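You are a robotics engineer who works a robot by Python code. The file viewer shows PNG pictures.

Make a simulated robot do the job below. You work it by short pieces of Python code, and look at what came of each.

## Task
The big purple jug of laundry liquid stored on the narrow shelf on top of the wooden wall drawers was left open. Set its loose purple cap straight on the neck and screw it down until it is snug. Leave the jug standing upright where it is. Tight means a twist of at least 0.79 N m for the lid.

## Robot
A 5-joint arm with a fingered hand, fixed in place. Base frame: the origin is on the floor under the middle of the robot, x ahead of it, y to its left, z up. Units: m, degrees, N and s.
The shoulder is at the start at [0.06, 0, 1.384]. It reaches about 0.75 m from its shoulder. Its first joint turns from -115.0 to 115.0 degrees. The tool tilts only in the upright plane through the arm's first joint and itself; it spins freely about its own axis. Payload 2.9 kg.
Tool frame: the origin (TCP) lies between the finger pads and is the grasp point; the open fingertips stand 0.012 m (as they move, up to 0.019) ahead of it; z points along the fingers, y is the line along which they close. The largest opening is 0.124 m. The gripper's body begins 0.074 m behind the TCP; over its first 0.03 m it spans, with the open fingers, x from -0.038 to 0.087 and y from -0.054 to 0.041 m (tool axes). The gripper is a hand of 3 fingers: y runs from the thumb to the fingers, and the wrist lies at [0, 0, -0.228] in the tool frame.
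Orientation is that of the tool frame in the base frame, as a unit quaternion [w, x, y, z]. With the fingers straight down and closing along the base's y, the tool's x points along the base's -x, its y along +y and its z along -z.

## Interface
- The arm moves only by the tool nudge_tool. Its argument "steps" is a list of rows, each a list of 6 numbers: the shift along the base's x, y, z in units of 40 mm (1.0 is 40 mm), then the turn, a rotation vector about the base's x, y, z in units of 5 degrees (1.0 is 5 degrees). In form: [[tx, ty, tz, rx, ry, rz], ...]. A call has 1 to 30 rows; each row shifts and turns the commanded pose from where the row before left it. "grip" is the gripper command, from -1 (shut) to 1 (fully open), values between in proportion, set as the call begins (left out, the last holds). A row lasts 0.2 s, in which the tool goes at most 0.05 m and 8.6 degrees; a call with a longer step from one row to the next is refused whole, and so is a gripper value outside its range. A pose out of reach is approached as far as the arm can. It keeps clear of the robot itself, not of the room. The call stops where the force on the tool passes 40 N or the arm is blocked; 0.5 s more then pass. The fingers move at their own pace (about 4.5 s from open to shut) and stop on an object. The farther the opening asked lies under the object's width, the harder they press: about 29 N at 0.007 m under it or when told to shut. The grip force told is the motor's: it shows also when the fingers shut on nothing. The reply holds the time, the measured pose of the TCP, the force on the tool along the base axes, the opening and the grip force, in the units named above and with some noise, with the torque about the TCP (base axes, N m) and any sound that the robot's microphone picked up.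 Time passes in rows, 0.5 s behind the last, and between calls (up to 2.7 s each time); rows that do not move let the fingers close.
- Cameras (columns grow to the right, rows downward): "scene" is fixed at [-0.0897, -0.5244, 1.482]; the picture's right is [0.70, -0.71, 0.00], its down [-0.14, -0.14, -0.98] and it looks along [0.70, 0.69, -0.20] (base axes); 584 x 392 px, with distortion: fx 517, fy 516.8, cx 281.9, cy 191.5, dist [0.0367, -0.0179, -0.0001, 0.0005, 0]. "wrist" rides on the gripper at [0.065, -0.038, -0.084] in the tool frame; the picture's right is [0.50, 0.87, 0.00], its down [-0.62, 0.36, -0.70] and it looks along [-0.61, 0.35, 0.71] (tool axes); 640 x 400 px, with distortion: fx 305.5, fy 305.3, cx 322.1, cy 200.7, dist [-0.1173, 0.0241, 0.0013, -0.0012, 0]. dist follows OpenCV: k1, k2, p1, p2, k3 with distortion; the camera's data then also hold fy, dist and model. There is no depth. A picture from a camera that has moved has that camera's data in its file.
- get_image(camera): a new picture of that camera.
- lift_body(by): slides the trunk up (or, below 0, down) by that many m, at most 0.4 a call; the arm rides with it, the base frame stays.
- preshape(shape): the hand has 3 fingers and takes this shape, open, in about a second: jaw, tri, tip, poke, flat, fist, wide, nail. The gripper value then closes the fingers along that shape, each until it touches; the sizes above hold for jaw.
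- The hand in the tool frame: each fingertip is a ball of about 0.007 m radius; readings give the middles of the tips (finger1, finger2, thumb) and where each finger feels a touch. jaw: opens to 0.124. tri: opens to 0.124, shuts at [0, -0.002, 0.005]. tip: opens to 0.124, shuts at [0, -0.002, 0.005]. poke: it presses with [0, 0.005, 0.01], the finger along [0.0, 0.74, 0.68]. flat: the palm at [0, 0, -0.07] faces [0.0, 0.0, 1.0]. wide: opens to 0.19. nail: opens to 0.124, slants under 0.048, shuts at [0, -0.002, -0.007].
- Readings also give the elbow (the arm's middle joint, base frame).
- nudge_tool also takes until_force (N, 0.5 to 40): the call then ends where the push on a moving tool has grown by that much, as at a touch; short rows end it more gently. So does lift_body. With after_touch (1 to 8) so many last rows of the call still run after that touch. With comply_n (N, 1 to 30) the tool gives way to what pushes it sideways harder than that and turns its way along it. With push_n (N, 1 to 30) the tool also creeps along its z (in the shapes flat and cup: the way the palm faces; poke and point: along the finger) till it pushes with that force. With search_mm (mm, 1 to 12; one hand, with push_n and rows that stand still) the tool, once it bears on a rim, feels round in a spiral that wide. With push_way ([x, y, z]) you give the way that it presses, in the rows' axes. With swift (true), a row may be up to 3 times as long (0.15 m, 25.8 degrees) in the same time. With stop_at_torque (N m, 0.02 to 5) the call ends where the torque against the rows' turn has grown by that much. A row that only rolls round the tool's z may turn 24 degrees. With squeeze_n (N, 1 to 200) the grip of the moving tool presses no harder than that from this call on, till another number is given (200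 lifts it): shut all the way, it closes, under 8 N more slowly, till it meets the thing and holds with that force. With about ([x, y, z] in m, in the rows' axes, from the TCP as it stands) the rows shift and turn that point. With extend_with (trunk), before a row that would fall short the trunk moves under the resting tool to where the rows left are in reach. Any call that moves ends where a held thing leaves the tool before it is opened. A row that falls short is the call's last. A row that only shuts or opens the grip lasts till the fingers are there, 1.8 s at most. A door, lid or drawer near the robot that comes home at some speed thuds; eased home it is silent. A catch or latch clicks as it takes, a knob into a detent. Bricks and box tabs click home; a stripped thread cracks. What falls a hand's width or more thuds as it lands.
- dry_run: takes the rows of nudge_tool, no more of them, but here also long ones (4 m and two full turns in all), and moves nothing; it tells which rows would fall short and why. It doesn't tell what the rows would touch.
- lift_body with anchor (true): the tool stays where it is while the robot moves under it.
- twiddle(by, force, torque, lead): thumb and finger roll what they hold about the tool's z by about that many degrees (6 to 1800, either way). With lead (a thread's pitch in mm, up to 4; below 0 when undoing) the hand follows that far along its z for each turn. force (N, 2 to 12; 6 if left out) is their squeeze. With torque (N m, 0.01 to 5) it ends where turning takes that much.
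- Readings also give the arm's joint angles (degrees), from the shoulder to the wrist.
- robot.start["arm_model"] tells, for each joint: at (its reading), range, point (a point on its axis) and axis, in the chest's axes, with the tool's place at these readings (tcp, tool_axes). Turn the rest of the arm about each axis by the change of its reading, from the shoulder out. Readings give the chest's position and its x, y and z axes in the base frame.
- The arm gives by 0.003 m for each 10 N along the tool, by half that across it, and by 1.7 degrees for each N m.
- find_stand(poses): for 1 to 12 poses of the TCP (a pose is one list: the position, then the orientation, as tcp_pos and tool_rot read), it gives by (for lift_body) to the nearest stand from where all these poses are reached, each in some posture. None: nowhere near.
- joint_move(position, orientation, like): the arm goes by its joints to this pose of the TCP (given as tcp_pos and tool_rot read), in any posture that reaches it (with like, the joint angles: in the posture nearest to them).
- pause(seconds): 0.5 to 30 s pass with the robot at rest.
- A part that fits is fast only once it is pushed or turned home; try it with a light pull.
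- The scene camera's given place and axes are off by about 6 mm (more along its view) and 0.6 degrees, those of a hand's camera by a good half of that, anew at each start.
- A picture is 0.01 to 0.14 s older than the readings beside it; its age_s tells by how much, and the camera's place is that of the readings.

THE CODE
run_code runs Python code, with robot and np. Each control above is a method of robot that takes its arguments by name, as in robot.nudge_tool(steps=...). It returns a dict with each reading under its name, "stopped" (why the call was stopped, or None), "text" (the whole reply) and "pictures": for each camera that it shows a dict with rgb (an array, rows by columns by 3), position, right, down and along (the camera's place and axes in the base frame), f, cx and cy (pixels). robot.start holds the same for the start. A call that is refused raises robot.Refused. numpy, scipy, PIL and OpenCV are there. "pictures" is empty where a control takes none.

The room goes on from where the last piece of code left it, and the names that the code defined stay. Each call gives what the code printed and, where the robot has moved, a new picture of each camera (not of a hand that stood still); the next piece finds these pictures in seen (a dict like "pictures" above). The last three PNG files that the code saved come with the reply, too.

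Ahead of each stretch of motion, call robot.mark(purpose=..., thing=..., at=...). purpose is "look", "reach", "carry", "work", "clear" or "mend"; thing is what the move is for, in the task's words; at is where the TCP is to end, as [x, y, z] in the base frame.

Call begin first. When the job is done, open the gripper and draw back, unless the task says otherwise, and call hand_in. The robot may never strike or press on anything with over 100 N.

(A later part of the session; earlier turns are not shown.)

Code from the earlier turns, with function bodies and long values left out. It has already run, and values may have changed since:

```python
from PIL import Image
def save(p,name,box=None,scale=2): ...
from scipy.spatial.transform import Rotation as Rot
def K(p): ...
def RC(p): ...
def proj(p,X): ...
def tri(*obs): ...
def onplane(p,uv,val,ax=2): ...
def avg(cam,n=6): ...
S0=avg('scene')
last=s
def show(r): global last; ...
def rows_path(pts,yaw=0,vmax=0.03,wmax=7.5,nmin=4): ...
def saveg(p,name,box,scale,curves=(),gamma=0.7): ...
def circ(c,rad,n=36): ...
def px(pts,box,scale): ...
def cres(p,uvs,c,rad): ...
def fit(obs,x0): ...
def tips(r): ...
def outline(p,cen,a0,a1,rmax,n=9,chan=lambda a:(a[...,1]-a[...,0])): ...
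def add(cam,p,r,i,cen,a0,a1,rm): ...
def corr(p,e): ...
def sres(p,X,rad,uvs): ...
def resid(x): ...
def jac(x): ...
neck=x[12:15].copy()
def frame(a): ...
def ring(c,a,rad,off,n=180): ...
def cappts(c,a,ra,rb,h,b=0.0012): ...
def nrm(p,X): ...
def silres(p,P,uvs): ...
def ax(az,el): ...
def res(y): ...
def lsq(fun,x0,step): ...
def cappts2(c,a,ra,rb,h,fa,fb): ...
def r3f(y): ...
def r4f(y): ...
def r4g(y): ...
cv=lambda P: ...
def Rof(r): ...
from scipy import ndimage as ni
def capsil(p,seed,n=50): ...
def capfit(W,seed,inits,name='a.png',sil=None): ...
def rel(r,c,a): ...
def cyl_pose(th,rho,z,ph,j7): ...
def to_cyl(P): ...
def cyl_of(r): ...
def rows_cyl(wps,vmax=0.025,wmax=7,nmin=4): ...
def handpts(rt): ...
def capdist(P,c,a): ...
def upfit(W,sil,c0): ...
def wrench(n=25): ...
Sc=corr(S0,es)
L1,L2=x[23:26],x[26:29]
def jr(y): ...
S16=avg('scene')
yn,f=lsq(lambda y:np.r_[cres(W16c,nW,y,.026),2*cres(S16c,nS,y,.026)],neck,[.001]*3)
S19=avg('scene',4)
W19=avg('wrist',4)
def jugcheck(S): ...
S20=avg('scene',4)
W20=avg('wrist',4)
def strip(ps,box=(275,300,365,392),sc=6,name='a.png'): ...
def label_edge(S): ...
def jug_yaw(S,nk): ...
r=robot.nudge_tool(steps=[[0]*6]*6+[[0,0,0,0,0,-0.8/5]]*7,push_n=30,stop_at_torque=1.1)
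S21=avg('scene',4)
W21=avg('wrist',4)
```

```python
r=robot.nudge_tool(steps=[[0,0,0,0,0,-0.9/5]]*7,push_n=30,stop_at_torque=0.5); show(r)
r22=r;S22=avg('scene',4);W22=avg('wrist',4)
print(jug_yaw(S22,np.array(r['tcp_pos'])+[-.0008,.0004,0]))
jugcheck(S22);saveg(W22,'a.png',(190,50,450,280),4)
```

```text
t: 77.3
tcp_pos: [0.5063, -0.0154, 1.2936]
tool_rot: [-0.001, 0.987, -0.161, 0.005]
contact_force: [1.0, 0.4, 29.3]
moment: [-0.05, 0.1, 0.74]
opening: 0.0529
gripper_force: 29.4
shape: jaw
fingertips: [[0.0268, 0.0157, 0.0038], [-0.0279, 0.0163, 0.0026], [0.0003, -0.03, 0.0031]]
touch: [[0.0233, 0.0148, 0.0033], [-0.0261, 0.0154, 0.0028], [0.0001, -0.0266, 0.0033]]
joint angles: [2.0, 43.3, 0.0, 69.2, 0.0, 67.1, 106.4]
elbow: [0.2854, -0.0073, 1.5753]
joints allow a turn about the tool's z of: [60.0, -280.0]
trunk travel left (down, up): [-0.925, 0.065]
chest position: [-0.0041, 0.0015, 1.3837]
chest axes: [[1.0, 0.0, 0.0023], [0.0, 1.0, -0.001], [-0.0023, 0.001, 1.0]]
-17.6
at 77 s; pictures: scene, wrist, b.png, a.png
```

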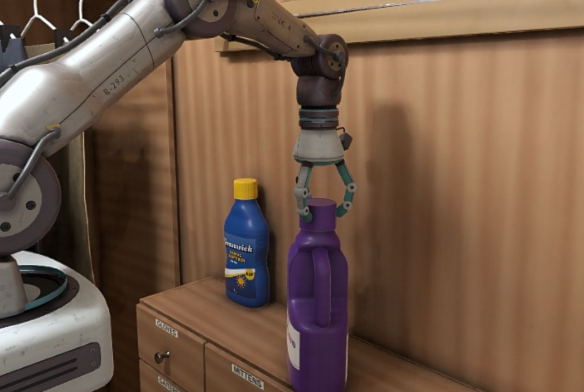

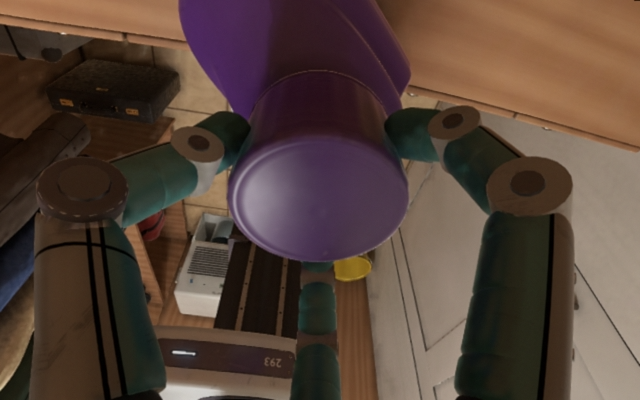

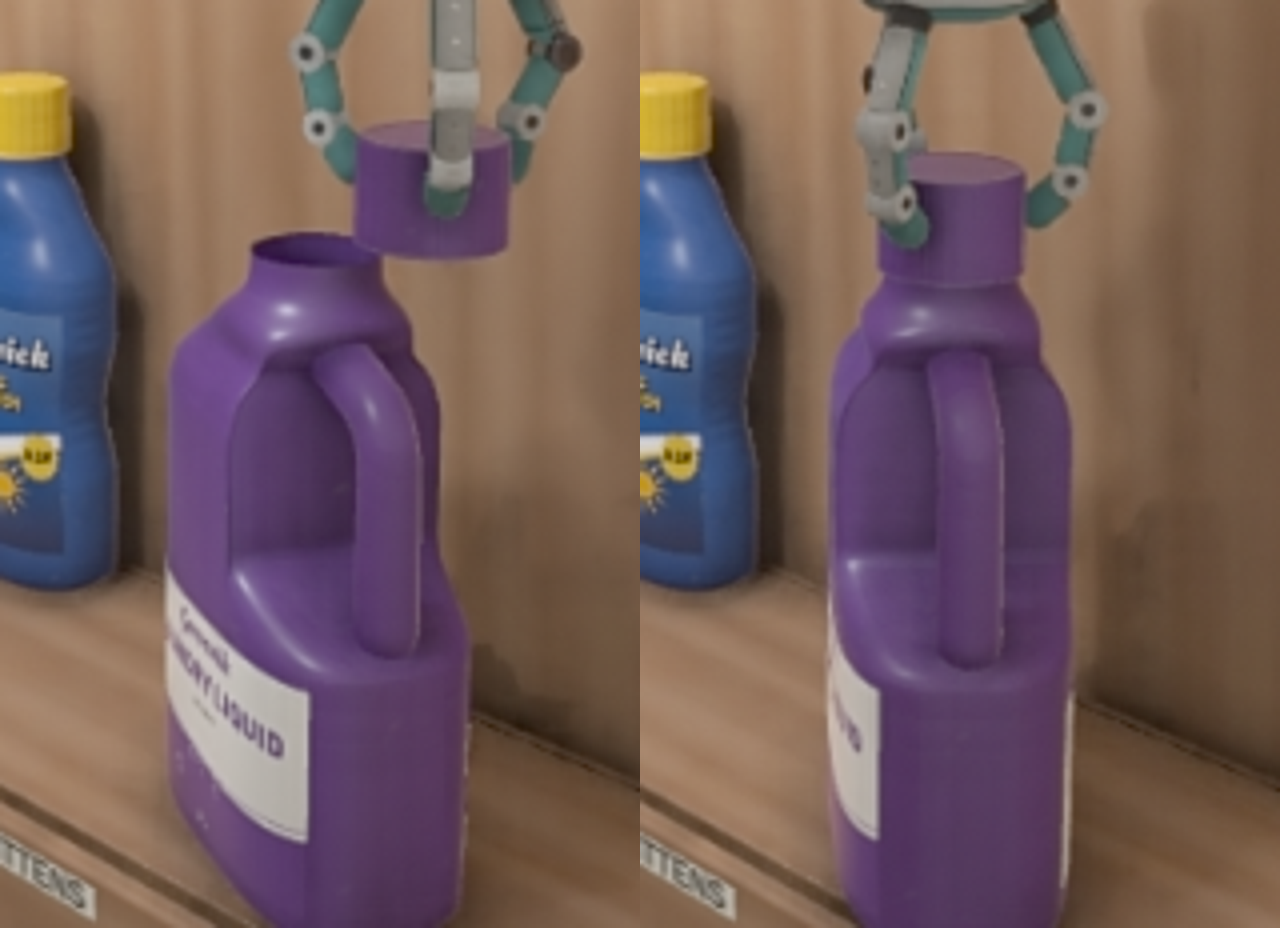

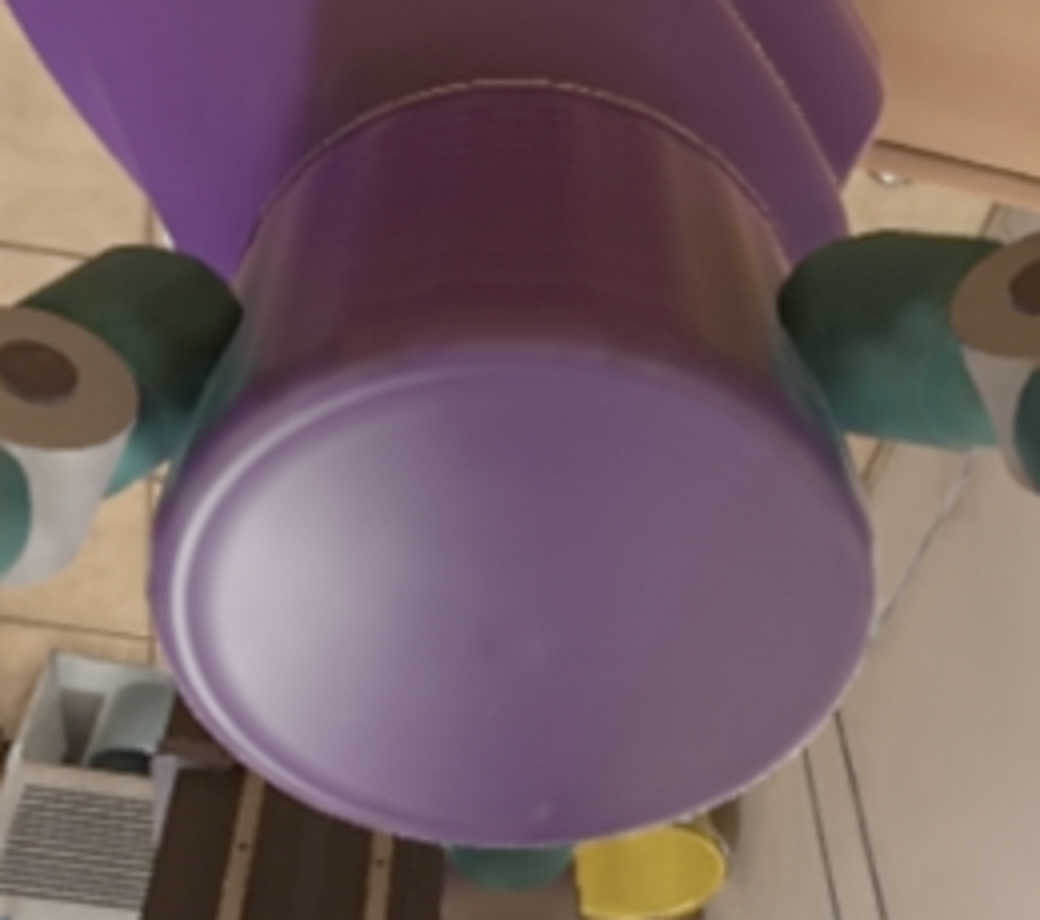

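```python
r=robot.nudge_tool(steps=[[0,0,-0.0008/.04,0,0,-0.3/5]]*3); show(r)
fz=r['contact_force'][2]
if r['stopped'] is None and fz>32:
    dz=float(np.clip((37.6-fz)*0.00033,-0.0005,0.0015))
    r=robot.nudge_tool(steps=[[0,0,-dz/2/.04,0,0,-1.2/5]]*2+[[0,0,0,0,0,-1.2/5]]*2); show(r)
r23=r;S23=avg('scene',4);W23=avg('wrist',4)
print(jug_yaw(S23,np.array(r['tcp_pos'])+[-.0008,.0004,0]))
jugcheck(S23);saveg(W23,'a.png',(190,50,450,280),4)
```

```text
t: 78.2
tcp_pos: [0.5062, -0.0153, 1.2933]
tool_rot: [0.0, 0.985, -0.172, 0.004]
contact_force: [-0.3, -0.9, 33.5]
moment: [-0.04, 0.05, 0.77]
opening: 0.0531
gripper_force: 29.1
shape: jaw
fingertips: [[0.0275, 0.0158, 0.0026], [-0.0279, 0.0163, 0.0026], [0.0003, -0.03, 0.0031]]
touch: [[0.0238, 0.0153, 0.003], [-0.0262, 0.0147, 0.0034], [0.0002, -0.0274, 0.0035]]
joint angles: [2.0, 43.6, 0.0, 68.7, 0.0, 67.4, 107.7]
elbow: [0.2859, -0.0046, 1.5748]
joints allow a turn about the tool's z of: [60.0, -280.0]
trunk travel left (down, up): [-0.925, 0.065]
chest position: [-0.0045, 0.0015, 1.3838]
chest axes: [[1.0, 0.0, 0.0026], [0.0, 1.0, -0.001], [-0.0026, 0.001, 1.0]]
t: 79.2
tcp_pos: [0.5045, -0.013, 1.292]
tool_rot: [-0.001, 0.978, -0.21, 0.007]
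contact_force: [0.4, 0.2, 36.0]
moment: [0.0, 0.09, 0.81]
opening: 0.0532
gripper_force: 28.9
shape: jaw
fingertips: [[0.0275, 0.0158, 0.0026], [-0.0279, 0.0163, 0.0026], [0.0003, -0.03, 0.0031]]
touch: [[0.024, 0.0155, 0.0033], [-0.0258, 0.0141, 0.0024], [-0.0003, -0.0274, 0.0031]]
joint angles: [2.0, 43.5, 0.0, 69.0, 0.0, 67.0, 112.2]
elbow: [0.2859, -0.0046, 1.5748]
joints allow a turn about the tool's z of: [50.0, -280.0]
trunk travel left (down, up): [-0.925, 0.065]
chest position: [-0.0051, 0.002, 1.3847]
chest axes: [[1.0, 0.0, 0.0034], [0.0, 1.0, -0.0008], [-0.0034, 0.0008, 1.0]]
-19.4
at 79 s; pictures: scene, wrist, b.png, a.png
```

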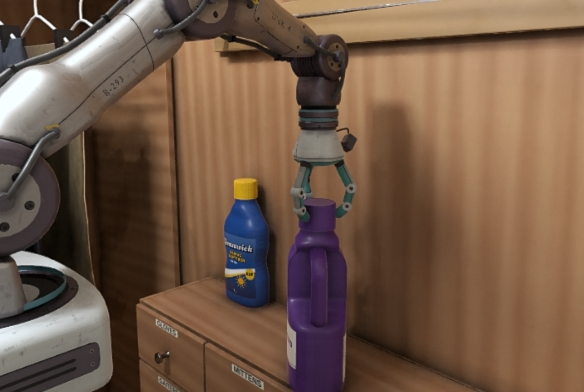

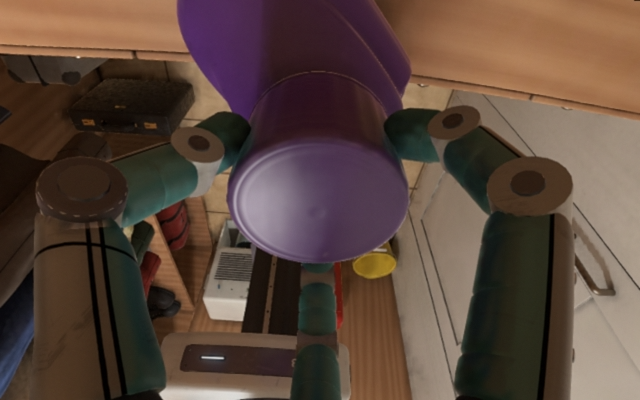

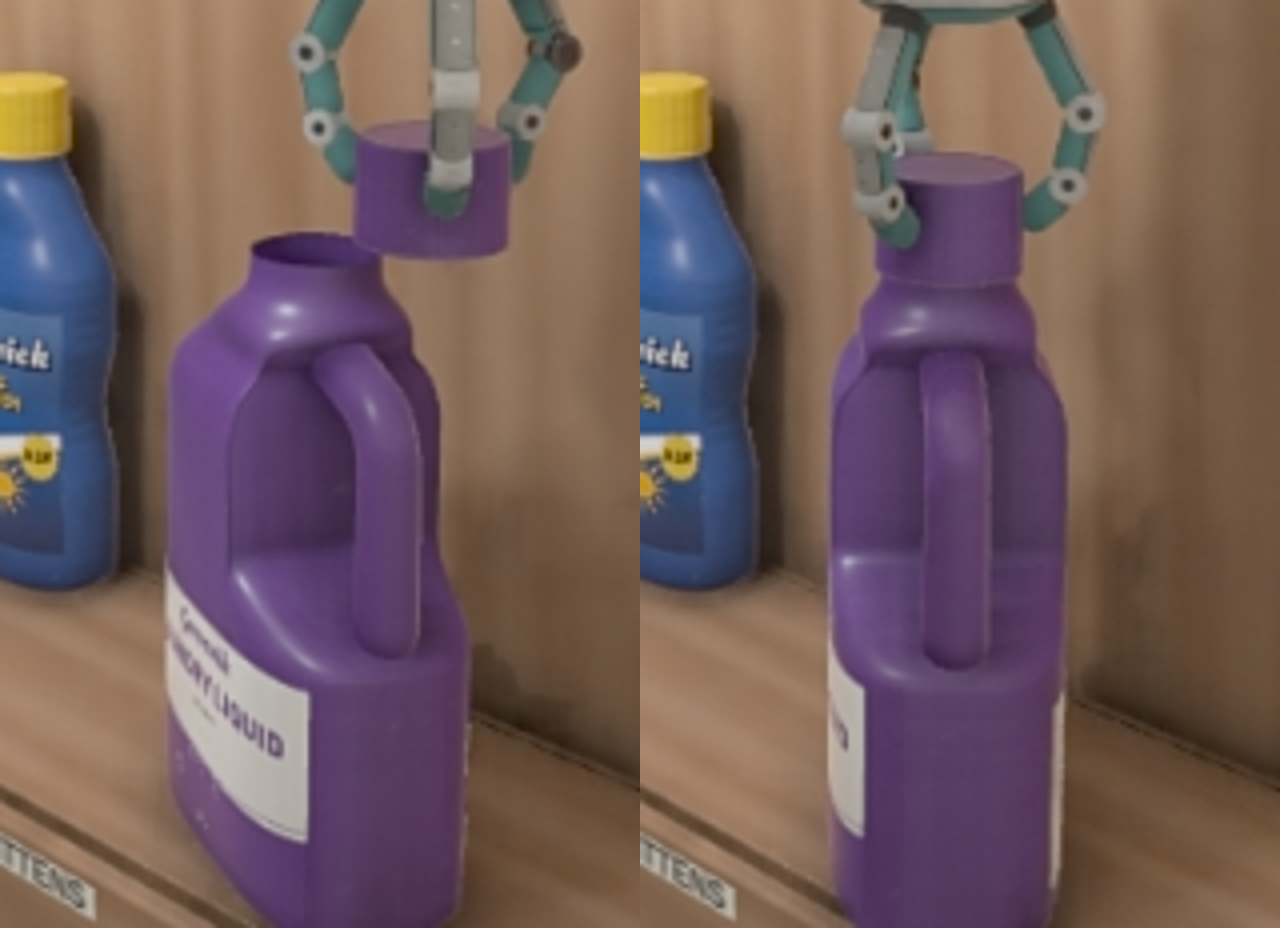

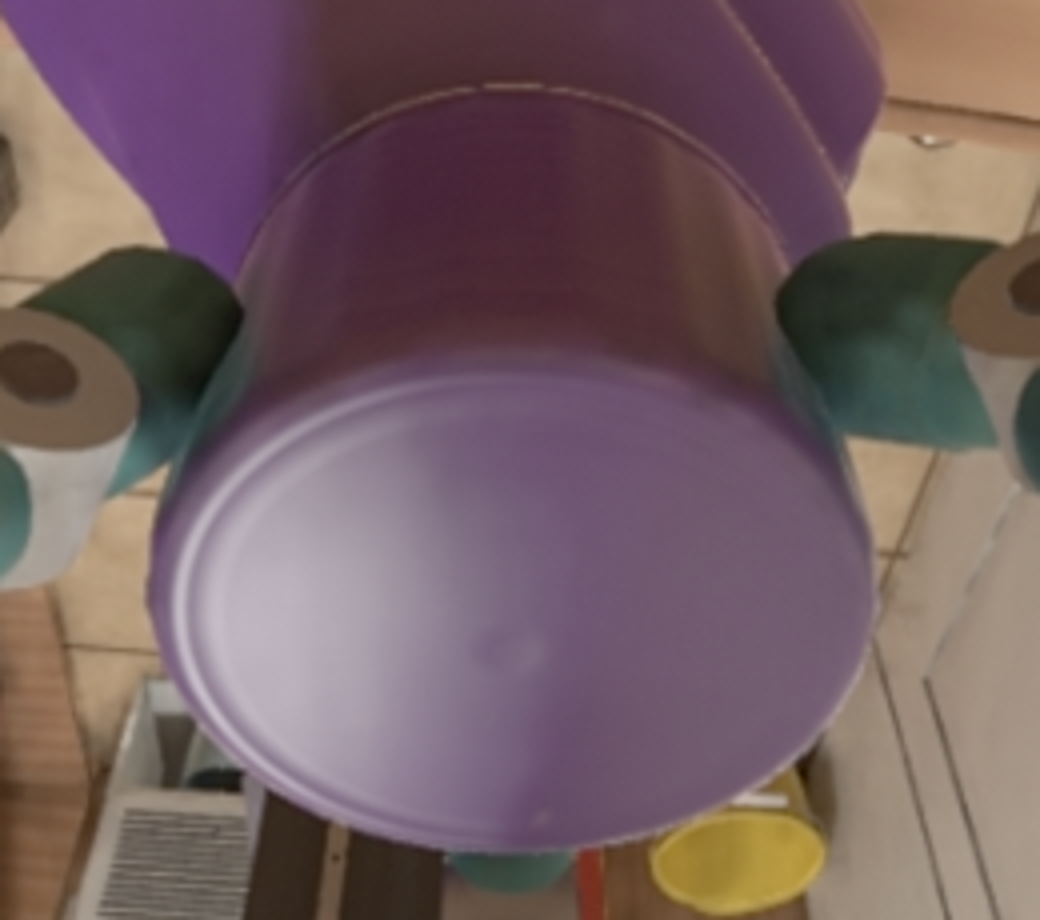

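```python
def relang(W):
    # jug outline and cap scratch, as seen from the hand
    a=np.asarray(W['rgb'],float);ch_=a[...,2]/(a[...,1]+5)
    def edge(v,u0,u1,sg):
        g=ch_[v-2:v+3,u0:u1].mean(0);d=sg*np.diff(g);i=np.argmax(d);w=np.clip(d[i-2:i+3],0,None);return round(u0+.5+(np.arange(i-2,i+3)*w).sum()/w.sum(),1)
    g=a[...,1];hp=ni.gaussian_filter(g,1)-ni.gaussian_filter(g,3)
    vb=235+np.argmax(np.diff(ni.gaussian_filter1d((a[235:275,312:326,1]-a[235:275,312:326,0]).mean(1),1)))
    sub=hp[vb-12:vb-4,314:336];j,i=np.unravel_index(np.argmax(sub),sub.shape);w=np.clip(sub[j,max(i-2,0):i+3],0,None)
    return edge(25,165,225,1),edge(60,170,230,1),round(314+(np.arange(max(i-2,0),max(i-2,0)+len(w))*w).sum()/w.sum(),1)
for W in (W19,W20,W21,W22,W23): print(relang(W))
robot.mark(purpose='mend',thing='purple jug',at=[0.510,-0.016,1.293])
r=robot.nudge_tool(steps=[[0,0,0.001/.04,0,0,1.0/5]]*2+[[0,0,0.0025/.04,0,0,0.1/5]]*4); show(r)
r24=r;W24=avg('wrist',4);S24=avg('scene',4);print(relang(W24),jug_yaw(S24,np.array(r['tcp_pos'])+[-.0008,.0004,0]))
```

```text
(np.float64(200.2), np.float64(214.7), np.float64(322.0))
(np.float64(193.1), np.float64(209.4), np.float64(321.8))
(np.float64(185.6), np.float64(201.7), np.float64(324.3))
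(np.float64(181.7), np.float64(197.6), np.float64(324.8))
(np.float64(179.6), np.float64(194.7), np.float64(325.1))
t: 80.8
tcp_pos: [0.5049, -0.0139, 1.294]
tool_rot: [-0.001, 0.98, -0.199, 0.003]
contact_force: [-3.5, 0.0, 12.8]
moment: [-0.03, 0.07, 0.19]
opening: 0.0532
gripper_force: 29.2
shape: jaw
fingertips: [[0.0269, 0.0163, 0.0042], [-0.029, 0.0155, 0.0031], [0.0003, -0.03, 0.0031]]
touch: [[0.0245, 0.0135, 0.0029], [-0.0264, 0.0154, 0.003], [0.0, -0.0274, 0.0028]]
joint angles: [2.0, 43.1, 0.0, 69.0, 0.0, 67.6, 111.0]
elbow: [0.2832, -0.0093, 1.5775]
joints allow a turn about the tool's z of: [60.0, -280.0]
trunk travel left (down, up): [-0.925, 0.065]
chest position: [-0.0011, 0.0017, 1.3836]
chest axes: [[1.0, 0.0001, 0.0013], [0.0, 1.0, -0.0011], [-0.0013, 0.0011, 1.0]]
(np.float64(182.6), np.float64(198.6), np.float64(323.1)) -21.2
at 81 s; pictures: scene, wrist
```

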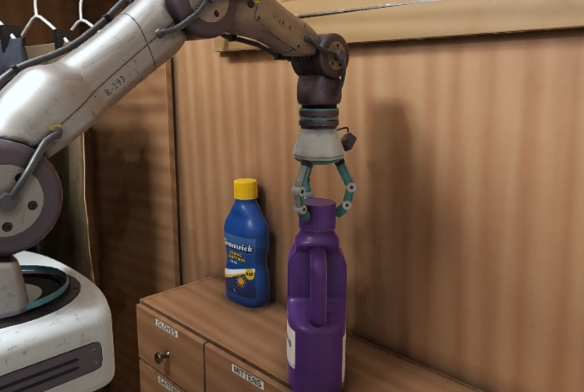

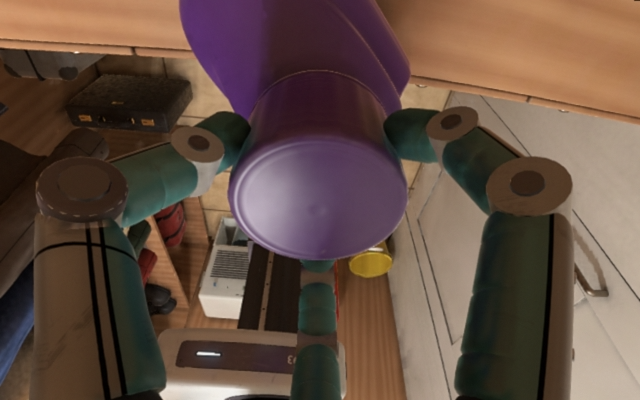

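```python
r=robot.nudge_tool(steps=[[0,0,0.003/.04,0,0,0.15/5]]*3); show(r)
W25a=avg('wrist',4);print(relang(W25a))
if -10<r['contact_force'][2]<2:
    w=np.array([1,2,3,3.5,3.5,3.5,3.5,3.5,3.5,3,2,1]);w=w/w.sum()
    r=robot.nudge_tool(steps=[[0.003*k/.04,-0.002*k/.04,0,0,0,33*k/5] for k in w],stop_at_torque=0.45); show(r)
r25=r;W25=avg('wrist',4);S25=avg('scene',4);print(relang(W25),jug_yaw(S25,np.array(r['tcp_pos'])+[-.0008,.0004,0]))
jugcheck(S25)
```

```text
t: 81.8
tcp_pos: [0.5096, -0.014, 1.2943]
tool_rot: [0.001, 0.98, -0.199, -0.001]
contact_force: [-2.5, -1.4, -6.1]
moment: [-0.05, 0.1, 0.04]
opening: 0.0529
gripper_force: 28.5
shape: jaw
fingertips: [[0.0269, 0.0163, 0.0042], [-0.0285, 0.0174, 0.004], [0.0003, -0.03, 0.0031]]
touch: [[0.0246, 0.0138, 0.0042], [-0.0264, 0.0149, 0.004], [-0.0002, -0.0264, 0.0035]]
joint angles: [1.9, 43.1, 0.0, 68.3, 0.0, 68.7, 111.1]
elbow: [0.2832, -0.0093, 1.5775]
joints allow a turn about the tool's z of: [60.0, -280.0]
trunk travel left (down, up): [-0.925, 0.065]
chest position: [0.0007, 0.0004, 1.3836]
chest axes: [[1.0, 0.0, -0.0012], [0.0, 1.0, -0.0009], [0.0012, 0.0009, 1.0]]
(np.float64(184.3), np.float64(200.5), np.float64(322.9))
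t: 84.5
tcp_pos: [0.5124, -0.0163, 1.295]
tool_rot: [-0.001, 0.996, 0.086, -0.001]
contact_force: [-0.9, -0.6, -5.3]
moment: [-0.01, 0.01, -0.07]
opening: 0.0529
gripper_force: 28.8
shape: jaw
fingertips: [[0.0269, 0.0163, 0.0042], [-0.0285, 0.0174, 0.004], [-0.0006, -0.0309, 0.0022]]
touch: [[0.0242, 0.0141, 0.004], [-0.0261, 0.0155, 0.004], [-0.0008, -0.0275, 0.003]]
joint angles: [2.2, 43.7, 0.0, 67.1, 0.0, 69.1, 78.0]
elbow: [0.2867, -0.0082, 1.5752]
joints allow a turn about the tool's z of: [90.0, -250.0]
trunk travel left (down, up): [-0.925, 0.065]
chest position: [0.001, 0.0001, 1.3837]
chest axes: [[1.0, -0.0001, -0.0014], [0.0001, 1.0, -0.0007], [0.0014, 0.0007, 1.0]]
(np.float64(184.9), np.float64(201.6), np.float64(322.0)) 10.3
at 85 s; pictures: scene, wrist, b.png
```

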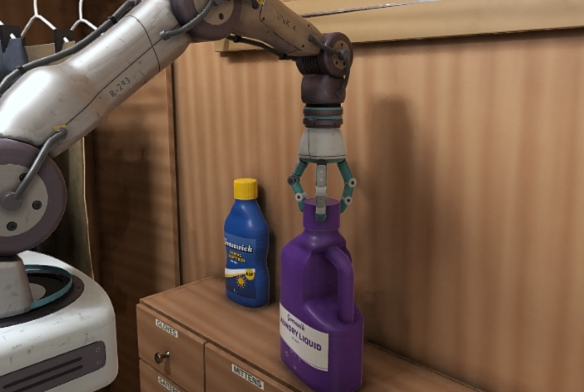

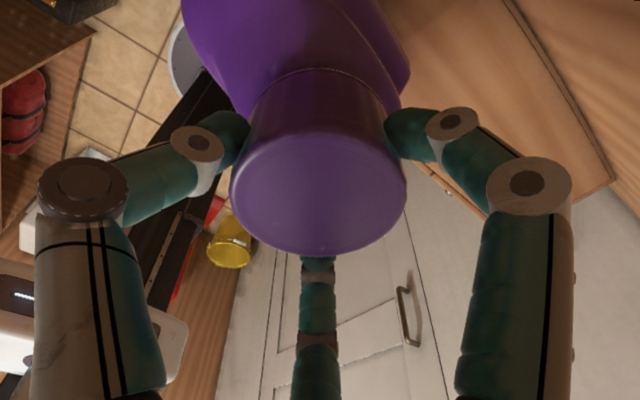

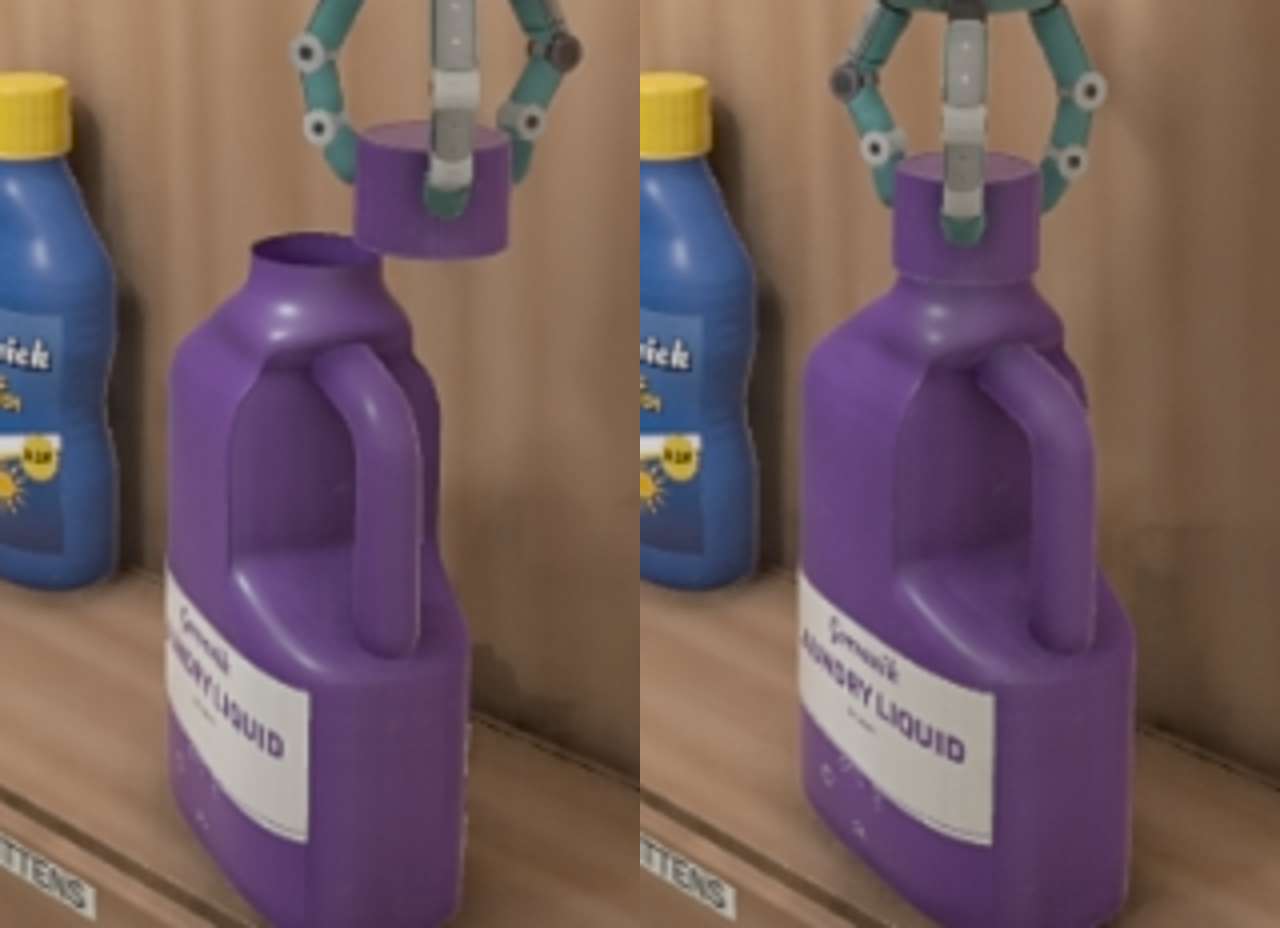

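```python
robot.mark(purpose='work',thing='purple cap',at=[0.510,-0.016,1.292])
r=robot.nudge_tool(steps=[[0,0,-v/40,0,0,0] for v in (3,4.5,4.5,4,2.5,1.5)]); show(r)
fz=r['contact_force'][2]
if r['stopped'] is None and fz>28:
    dz=float(np.clip((37.7-fz)*0.0005,0,0.004))
    r=robot.nudge_tool(steps=[[0,0,-dz/2/.04,0,0,-1.5/5]]*2+[[0,0,0,0,0,-4/5],[0,0,0,0,0,-8.5/5]],stop_at_torque=1.2); show(r)
r26=r;W26=avg('wrist',4);S26=avg('scene',4);print(relang(W26),jug_yaw(S26,np.array(r['tcp_pos'])+[-.0008,.0004,0]))
jugcheck(S26)
```

```text
t: 85.8
tcp_pos: [0.5102, -0.0155, 1.2933]
tool_rot: [0.001, 0.996, 0.087, 0.007]
contact_force: [3.9, 1.4, 32.4]
moment: [-0.02, 0.05, -0.07]
opening: 0.0532
gripper_force: 29.3
shape: jaw
fingertips: [[0.0267, 0.0163, 0.0034], [-0.0277, 0.016, 0.0026], [0.0008, -0.0305, 0.0031]]
touch: [[0.0237, 0.0142, 0.0029], [-0.0262, 0.0149, 0.0032], [-0.0013, -0.0274, 0.003]]
joint angles: [2.3, 44.2, 0.0, 67.5, 0.0, 67.7, 77.7]
elbow: [0.2875, -0.0101, 1.5733]
joints allow a turn about the tool's z of: [90.0, -250.0]
trunk travel left (down, up): [-0.925, 0.065]
chest position: [-0.0029, 0.0014, 1.3841]
chest axes: [[1.0, 0.0001, 0.0018], [-0.0001, 1.0, -0.0013], [-0.0018, 0.0013, 1.0]]
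t: 86.9
tcp_pos: [0.5128, -0.0174, 1.2942]
tool_rot: [0.002, 0.998, 0.069, 0.008]
contact_force: [-3.8, -1.9, 6.8]
moment: [-0.02, 0.15, 0.05]
opening: 0.0532
gripper_force: 29.4
shape: jaw
fingertips: [[0.0265, 0.0154, 0.0035], [-0.0283, 0.0172, 0.0041], [0.0008, -0.0305, 0.0031]]
touch: [[0.024, 0.014, 0.0042], [-0.026, 0.0152, 0.004], [-0.0004, -0.0268, 0.0033]]
joint angles: [2.3, 43.7, 0.0, 67.6, 0.0, 67.8, 79.8]
elbow: [0.2845, -0.0093, 1.5725]
joints allow a turn about the tool's z of: [90.0, -250.0]
trunk travel left (down, up): [-0.926, 0.064]
chest position: [-0.0012, 0.0014, 1.3841]
chest axes: [[1.0, -0.0002, 0.0001], [0.0002, 1.0, -0.0006], [-0.0001, 0.0006, 1.0]]
stops so far: 1, the hardest at 40 N
stopped in row 4: the force on the tool passed its limit at 40 N (the readings are from after the stop); the commanded pose is now the measured one
(np.float64(180.5), np.float64(196.3), np.float64(323.2)) 9.4
at 87 s; hardest force stop 40 N; pictures: scene, wrist, b.png
```

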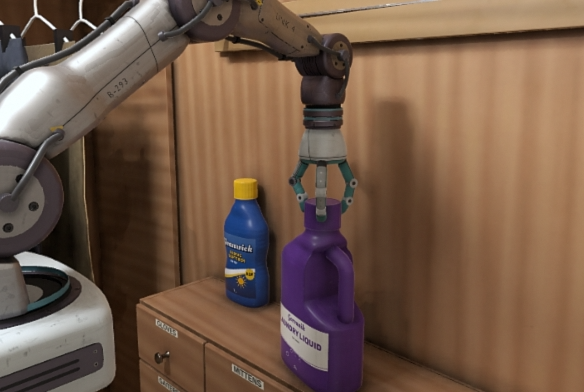

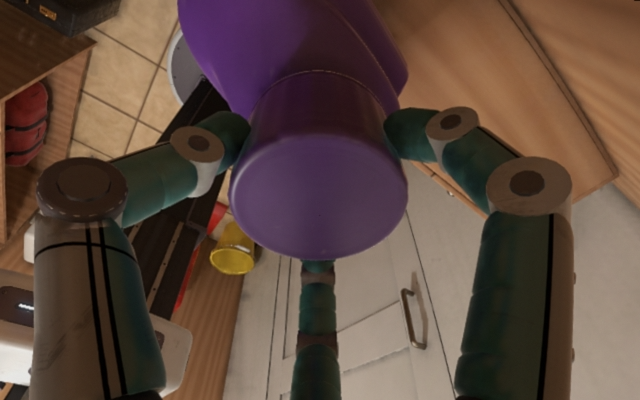

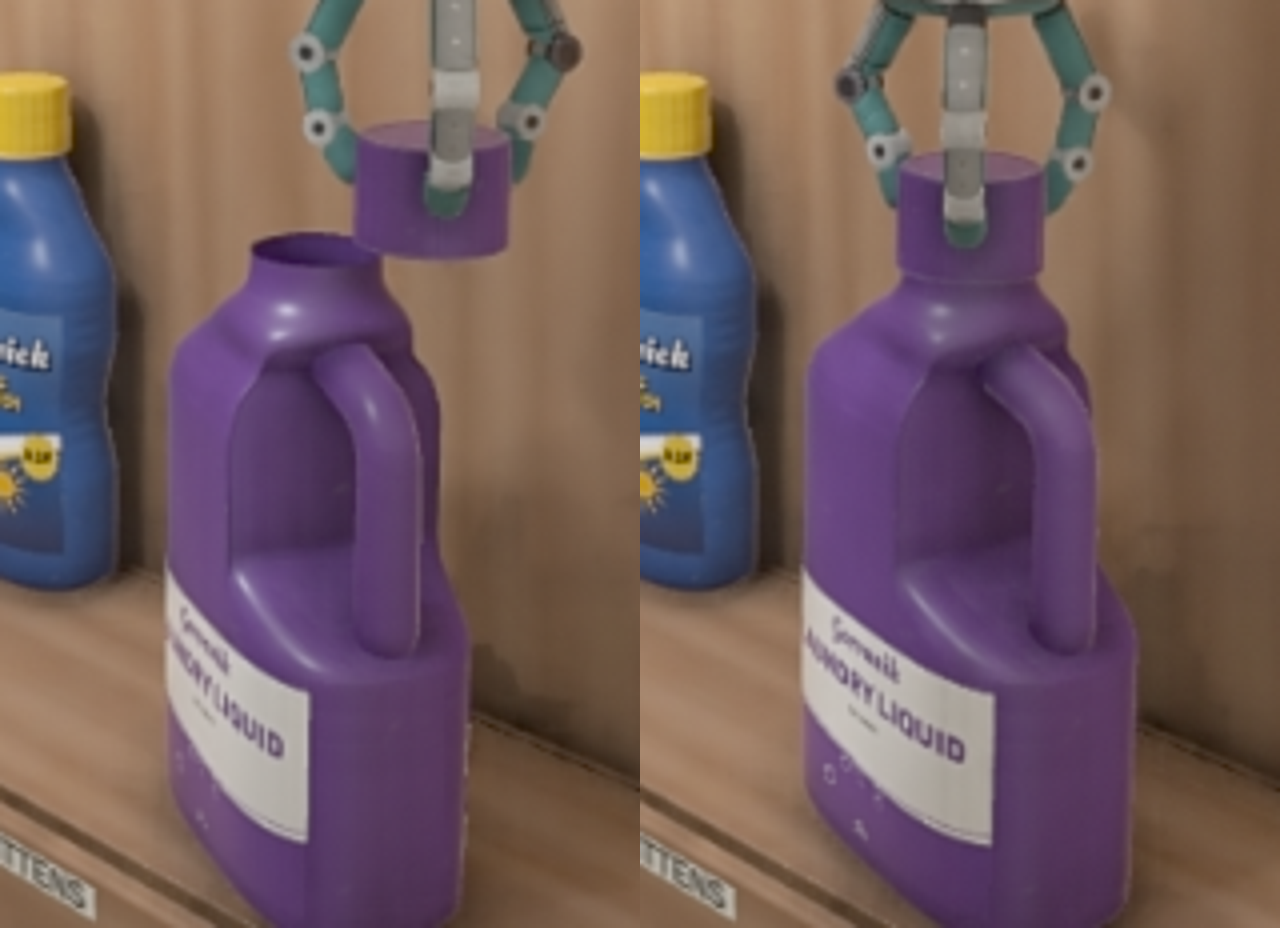

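```python
r=robot.nudge_tool(steps=[[0,0,-v/40,0,0,0] for v in (3,4,3.5,2,1)]); show(r)
fz=r['contact_force'][2]
if r['stopped'] is None and fz<33.5:
    dz=float(np.clip((35-fz)*0.00042,0,0.005))
    r=robot.nudge_tool(steps=[[0,0,-dz/2/.04,0,0,-0.8/5]]*2); show(r)
if r['stopped'] is None and 32<np.linalg.norm(r['contact_force'])<37.5:
    r=robot.nudge_tool(steps=[[0,0,0,0,0,-v/5] for v in (2,6,6)]); show(r)
r27=r;W27=avg('wrist',4);S27=avg('scene',4);print(relang(W27),jug_yaw(S27,np.array(r['tcp_pos'])+[-.0008,.0004,0]))
jugcheck(S27)
```

```text
t: 88.0
tcp_pos: [0.5115, -0.0175, 1.2927]
tool_rot: [0.002, 0.998, 0.066, 0.012]
contact_force: [-1.2, -2.2, 35.5]
moment: [-0.02, 0.24, 0.12]
opening: 0.0533
gripper_force: 28.9
shape: jaw
fingertips: [[0.0274, 0.0166, 0.0026], [-0.0276, 0.0158, 0.0032], [0.0008, -0.0305, 0.0031]]
touch: [[0.0245, 0.0151, 0.0026], [-0.0263, 0.0152, 0.0029], [0.0003, -0.028, 0.0025]]
joint angles: [2.4, 44.0, 0.0, 67.9, 0.0, 66.7, 80.1]
elbow: [0.2869, -0.0099, 1.5747]
joints allow a turn about the tool's z of: [90.0, -250.0]
trunk travel left (down, up): [-0.926, 0.064]
chest position: [-0.0032, 0.0021, 1.385]
chest axes: [[1.0, 0.0, 0.0028], [0.0, 1.0, -0.001], [-0.0028, 0.001, 1.0]]
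stops so far: 1, the hardest at 40 N
t: 89.0
tcp_pos: [0.5115, -0.0151, 1.2912]
tool_rot: [0.001, 0.999, -0.045, 0.012]
contact_force: [-1.0, 0.0, 32.9]
moment: [-0.05, 0.14, 0.77]
opening: 0.0533
gripper_force: 28.8
shape: jaw
fingertips: [[0.0274, 0.0166, 0.0026], [-0.0276, 0.0158, 0.0032], [0.0008, -0.0305, 0.0031]]
touch: [[0.0243, 0.0147, 0.0032], [-0.026, 0.0157, 0.0028], [-0.0008, -0.0269, 0.0025]]
joint angles: [2.2, 44.3, 0.0, 67.5, 0.0, 67.1, 93.2]
elbow: [0.2887, -0.01, 1.5747]
joints allow a turn about the tool's z of: [70.0, -260.0]
trunk travel left (down, up): [-0.926, 0.064]
chest position: [-0.0048, 0.0013, 1.3836]
chest axes: [[1.0, 0.0001, 0.0033], [-0.0001, 1.0, -0.0011], [-0.0033, 0.0011, 1.0]]
stops so far: 1, the hardest at 40 N
(np.float64(177.6), np.float64(191.9), np.float64(325.8)) -0.6
at 89 s; pictures: scene, wrist, b.png
```

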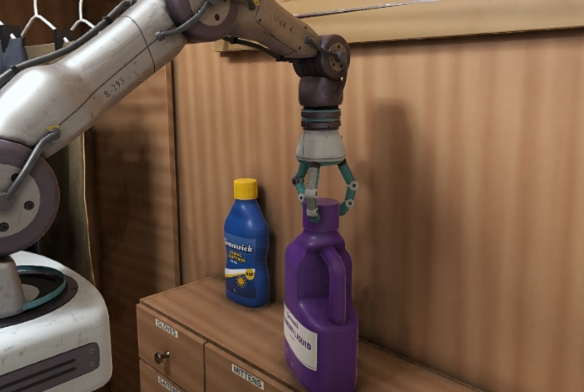

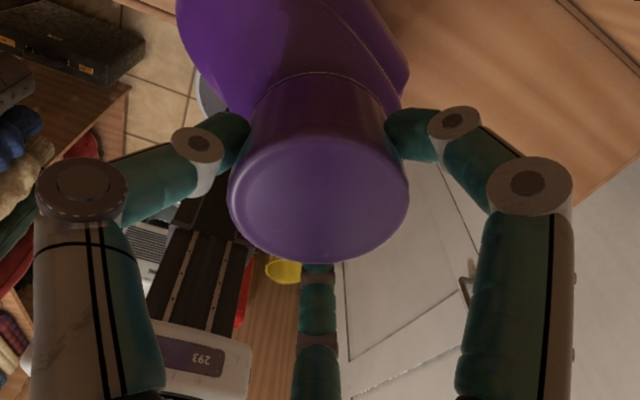

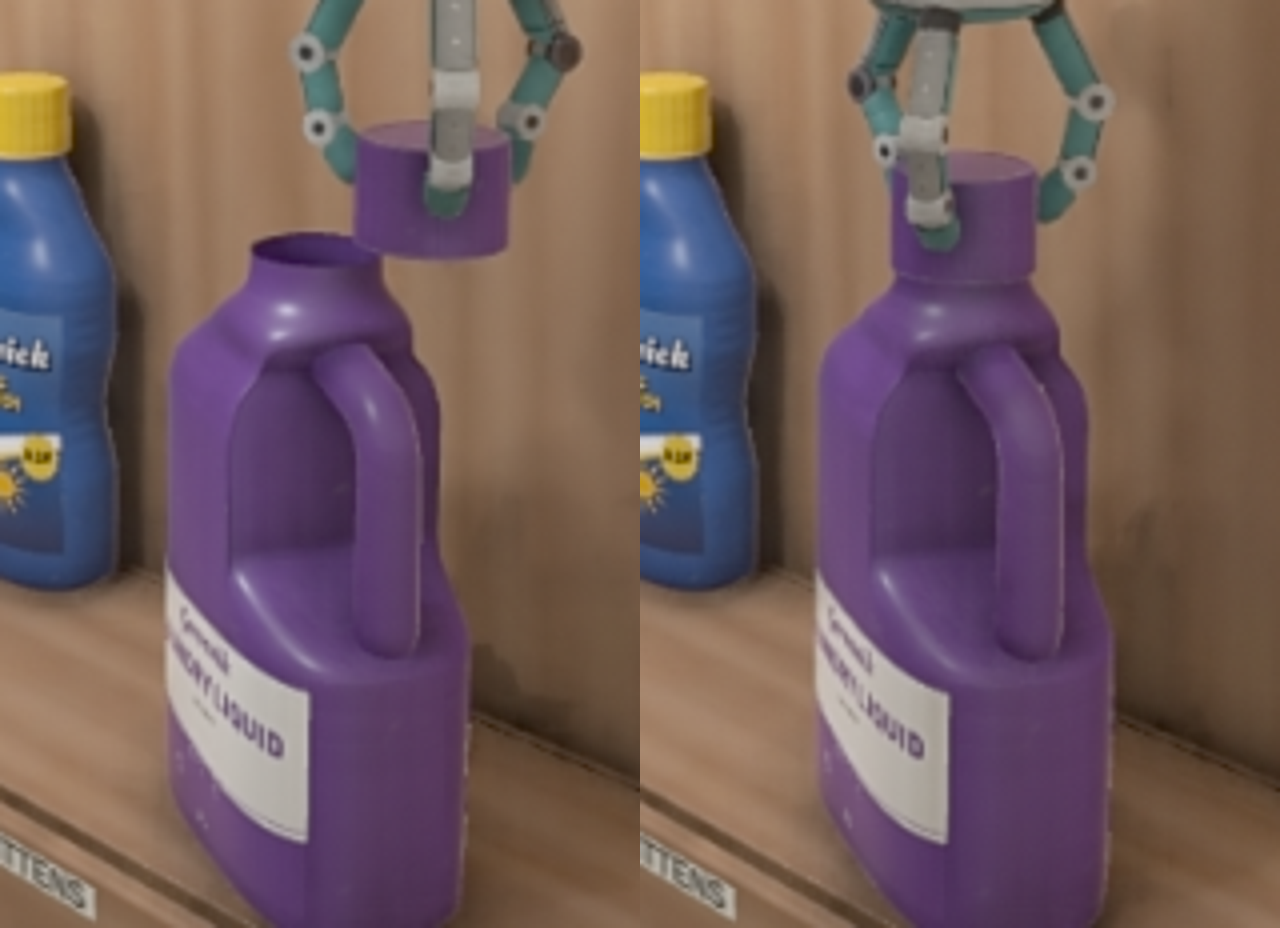

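```python
robot.mark(purpose='work',thing='purple cap',at=[0.511,-0.016,1.291])
r=robot.nudge_tool(steps=[[0,0,-0.0006/.04,0,0,1.6/5]]*2); show(r)
W28a=avg('wrist',4);print(relang(W28a))
T0=r['moment'][2]
if r['stopped'] is None and np.linalg.norm(r['contact_force'])<37.8:
    r=robot.nudge_tool(steps=[[0,0,0,0,0,-19/5]],stop_at_torque=round(0.90-T0,2)); show(r)
r28=r;W28=avg('wrist',4);S28=avg('scene',4);print(relang(W28),jug_yaw(S28,np.array(r['tcp_pos'])+[-.0008,.0004,0]))
jugcheck(S28)
```

```text
t: 89.8
tcp_pos: [0.5114, -0.0152, 1.2908]
tool_rot: [0.001, 1.0, -0.029, 0.011]
contact_force: [-1.8, 2.3, 38.3]
moment: [0.03, 0.19, 0.15]
opening: 0.0535
gripper_force: 28.9
shape: jaw
fingertips: [[0.0274, 0.0166, 0.0026], [-0.0276, 0.0158, 0.0032], [0.0008, -0.0305, 0.0031]]
touch: [[0.0245, 0.0156, 0.0038], [-0.0263, 0.0152, 0.0036], [0.0003, -0.0274, 0.0033]]
joint angles: [2.3, 44.5, 0.0, 67.2, 0.0, 67.2, 91.0]
elbow: [0.2894, -0.0105, 1.5696]
joints allow a turn about the tool's z of: [80.0, -260.0]
trunk travel left (down, up): [-0.926, 0.064]
chest position: [-0.0051, 0.0024, 1.3858]
chest axes: [[1.0, 0.0, 0.0037], [0.0, 1.0, -0.0017], [-0.0037, 0.0017, 1.0]]
stops so far: 1, the hardest at 40 N
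(np.float64(179.1), np.float64(193.6), np.float64(323.1))
(np.float64(178.8), np.float64(193.6), np.float64(323.1)) -1.5
at 90 s; pictures: scene, wrist, b.png
```

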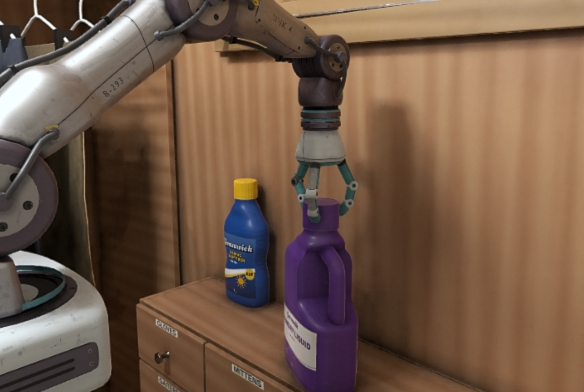

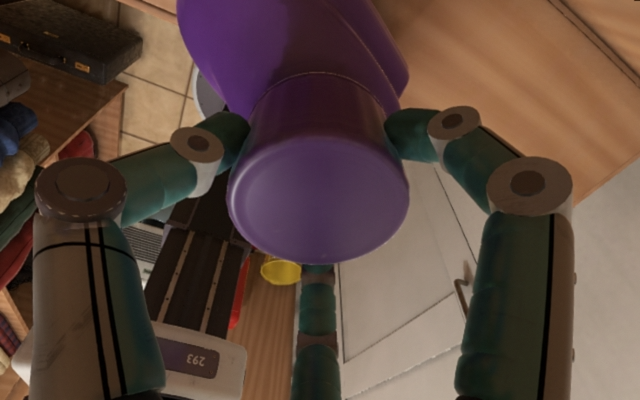

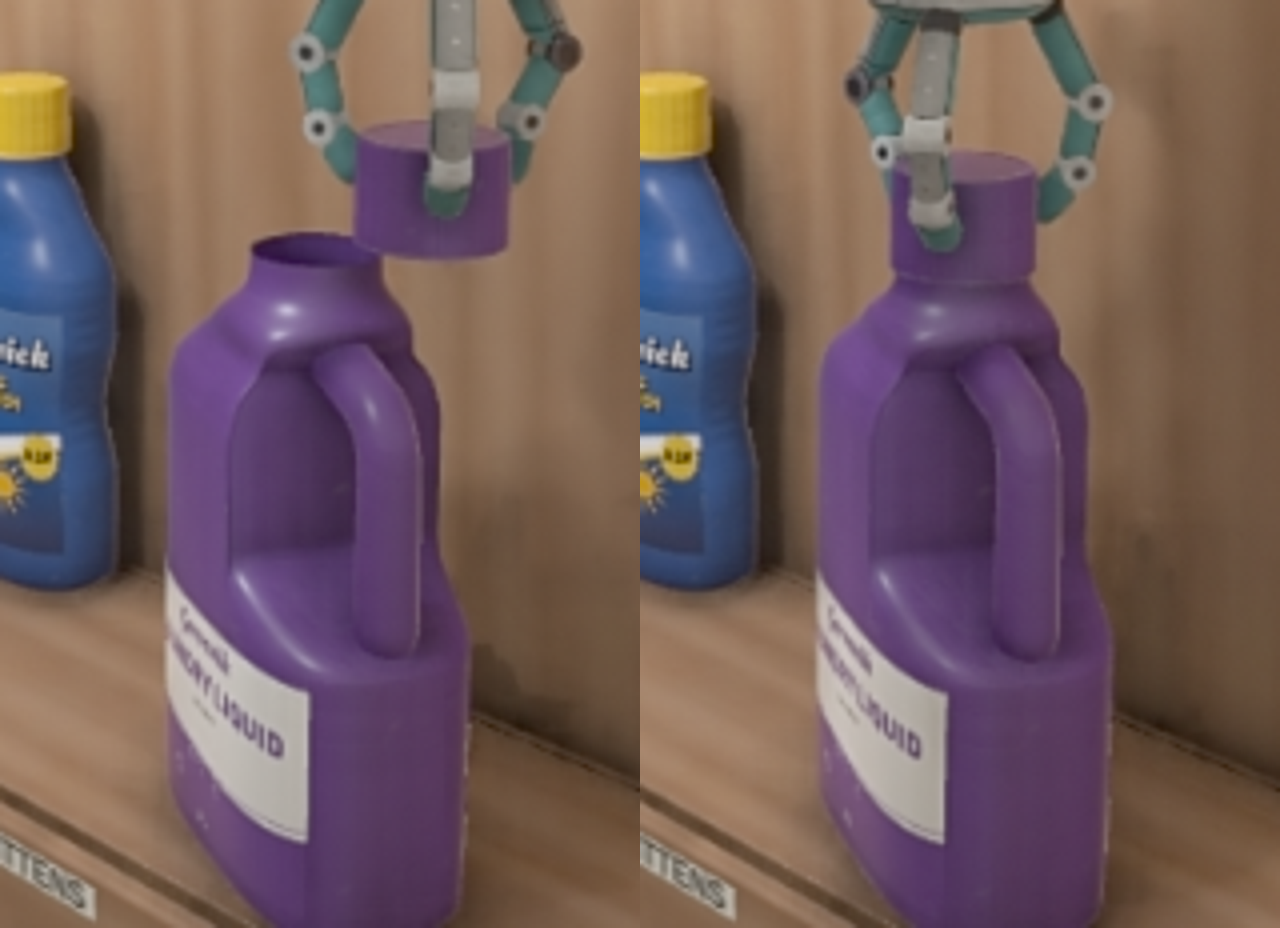

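```python
try:
    r=robot.nudge_tool(steps=[[0,0,0,0,0,-19/5]],stop_at_torque=0.75)
except robot.Refused as e:
    print(e)
    r=robot.nudge_tool(steps=[[0,0,0]+[float(v) for v in Rof(last)[:,2]*19/5]],stop_at_torque=0.75)
show(r)
r29=r;W29=avg('wrist',4);S29=avg('scene',4);print(relang(W29),jug_yaw(S29,np.array(r['tcp_pos'])+[-.0008,.0004,0]))
jugcheck(S29)
```

```text
t: 90.5
tcp_pos: [0.5114, -0.0154, 1.2909]
tool_rot: [-0.001, 0.983, -0.183, 0.009]
contact_force: [-1.0, -1.1, 35.9]
moment: [-0.02, 0.13, 0.75]
opening: 0.0535
gripper_force: 29.7
shape: jaw
fingertips: [[0.0274, 0.0166, 0.0026], [-0.0276, 0.0158, 0.0032], [0.0008, -0.0305, 0.0031]]
touch: [[0.0243, 0.0155, 0.0037], [-0.0258, 0.0156, 0.0031], [0.0003, -0.0271, 0.0028]]
joint angles: [2.2, 44.4, 0.0, 67.2, 0.0, 67.4, 109.1]
elbow: [0.2894, -0.0105, 1.5696]
joints allow a turn about the tool's z of: [60.0, -280.0]
trunk travel left (down, up): [-0.926, 0.064]
chest position: [-0.0041, 0.001, 1.3852]
chest axes: [[1.0, -0.0001, 0.0033], [0.0001, 1.0, -0.0009], [-0.0033, 0.0009, 1.0]]
stops so far: 1, the hardest at 40 N
(np.float64(177.5), np.float64(191.5), np.float64(325.1)) -16.3
at 90 s; pictures: scene, wrist, b.png
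```

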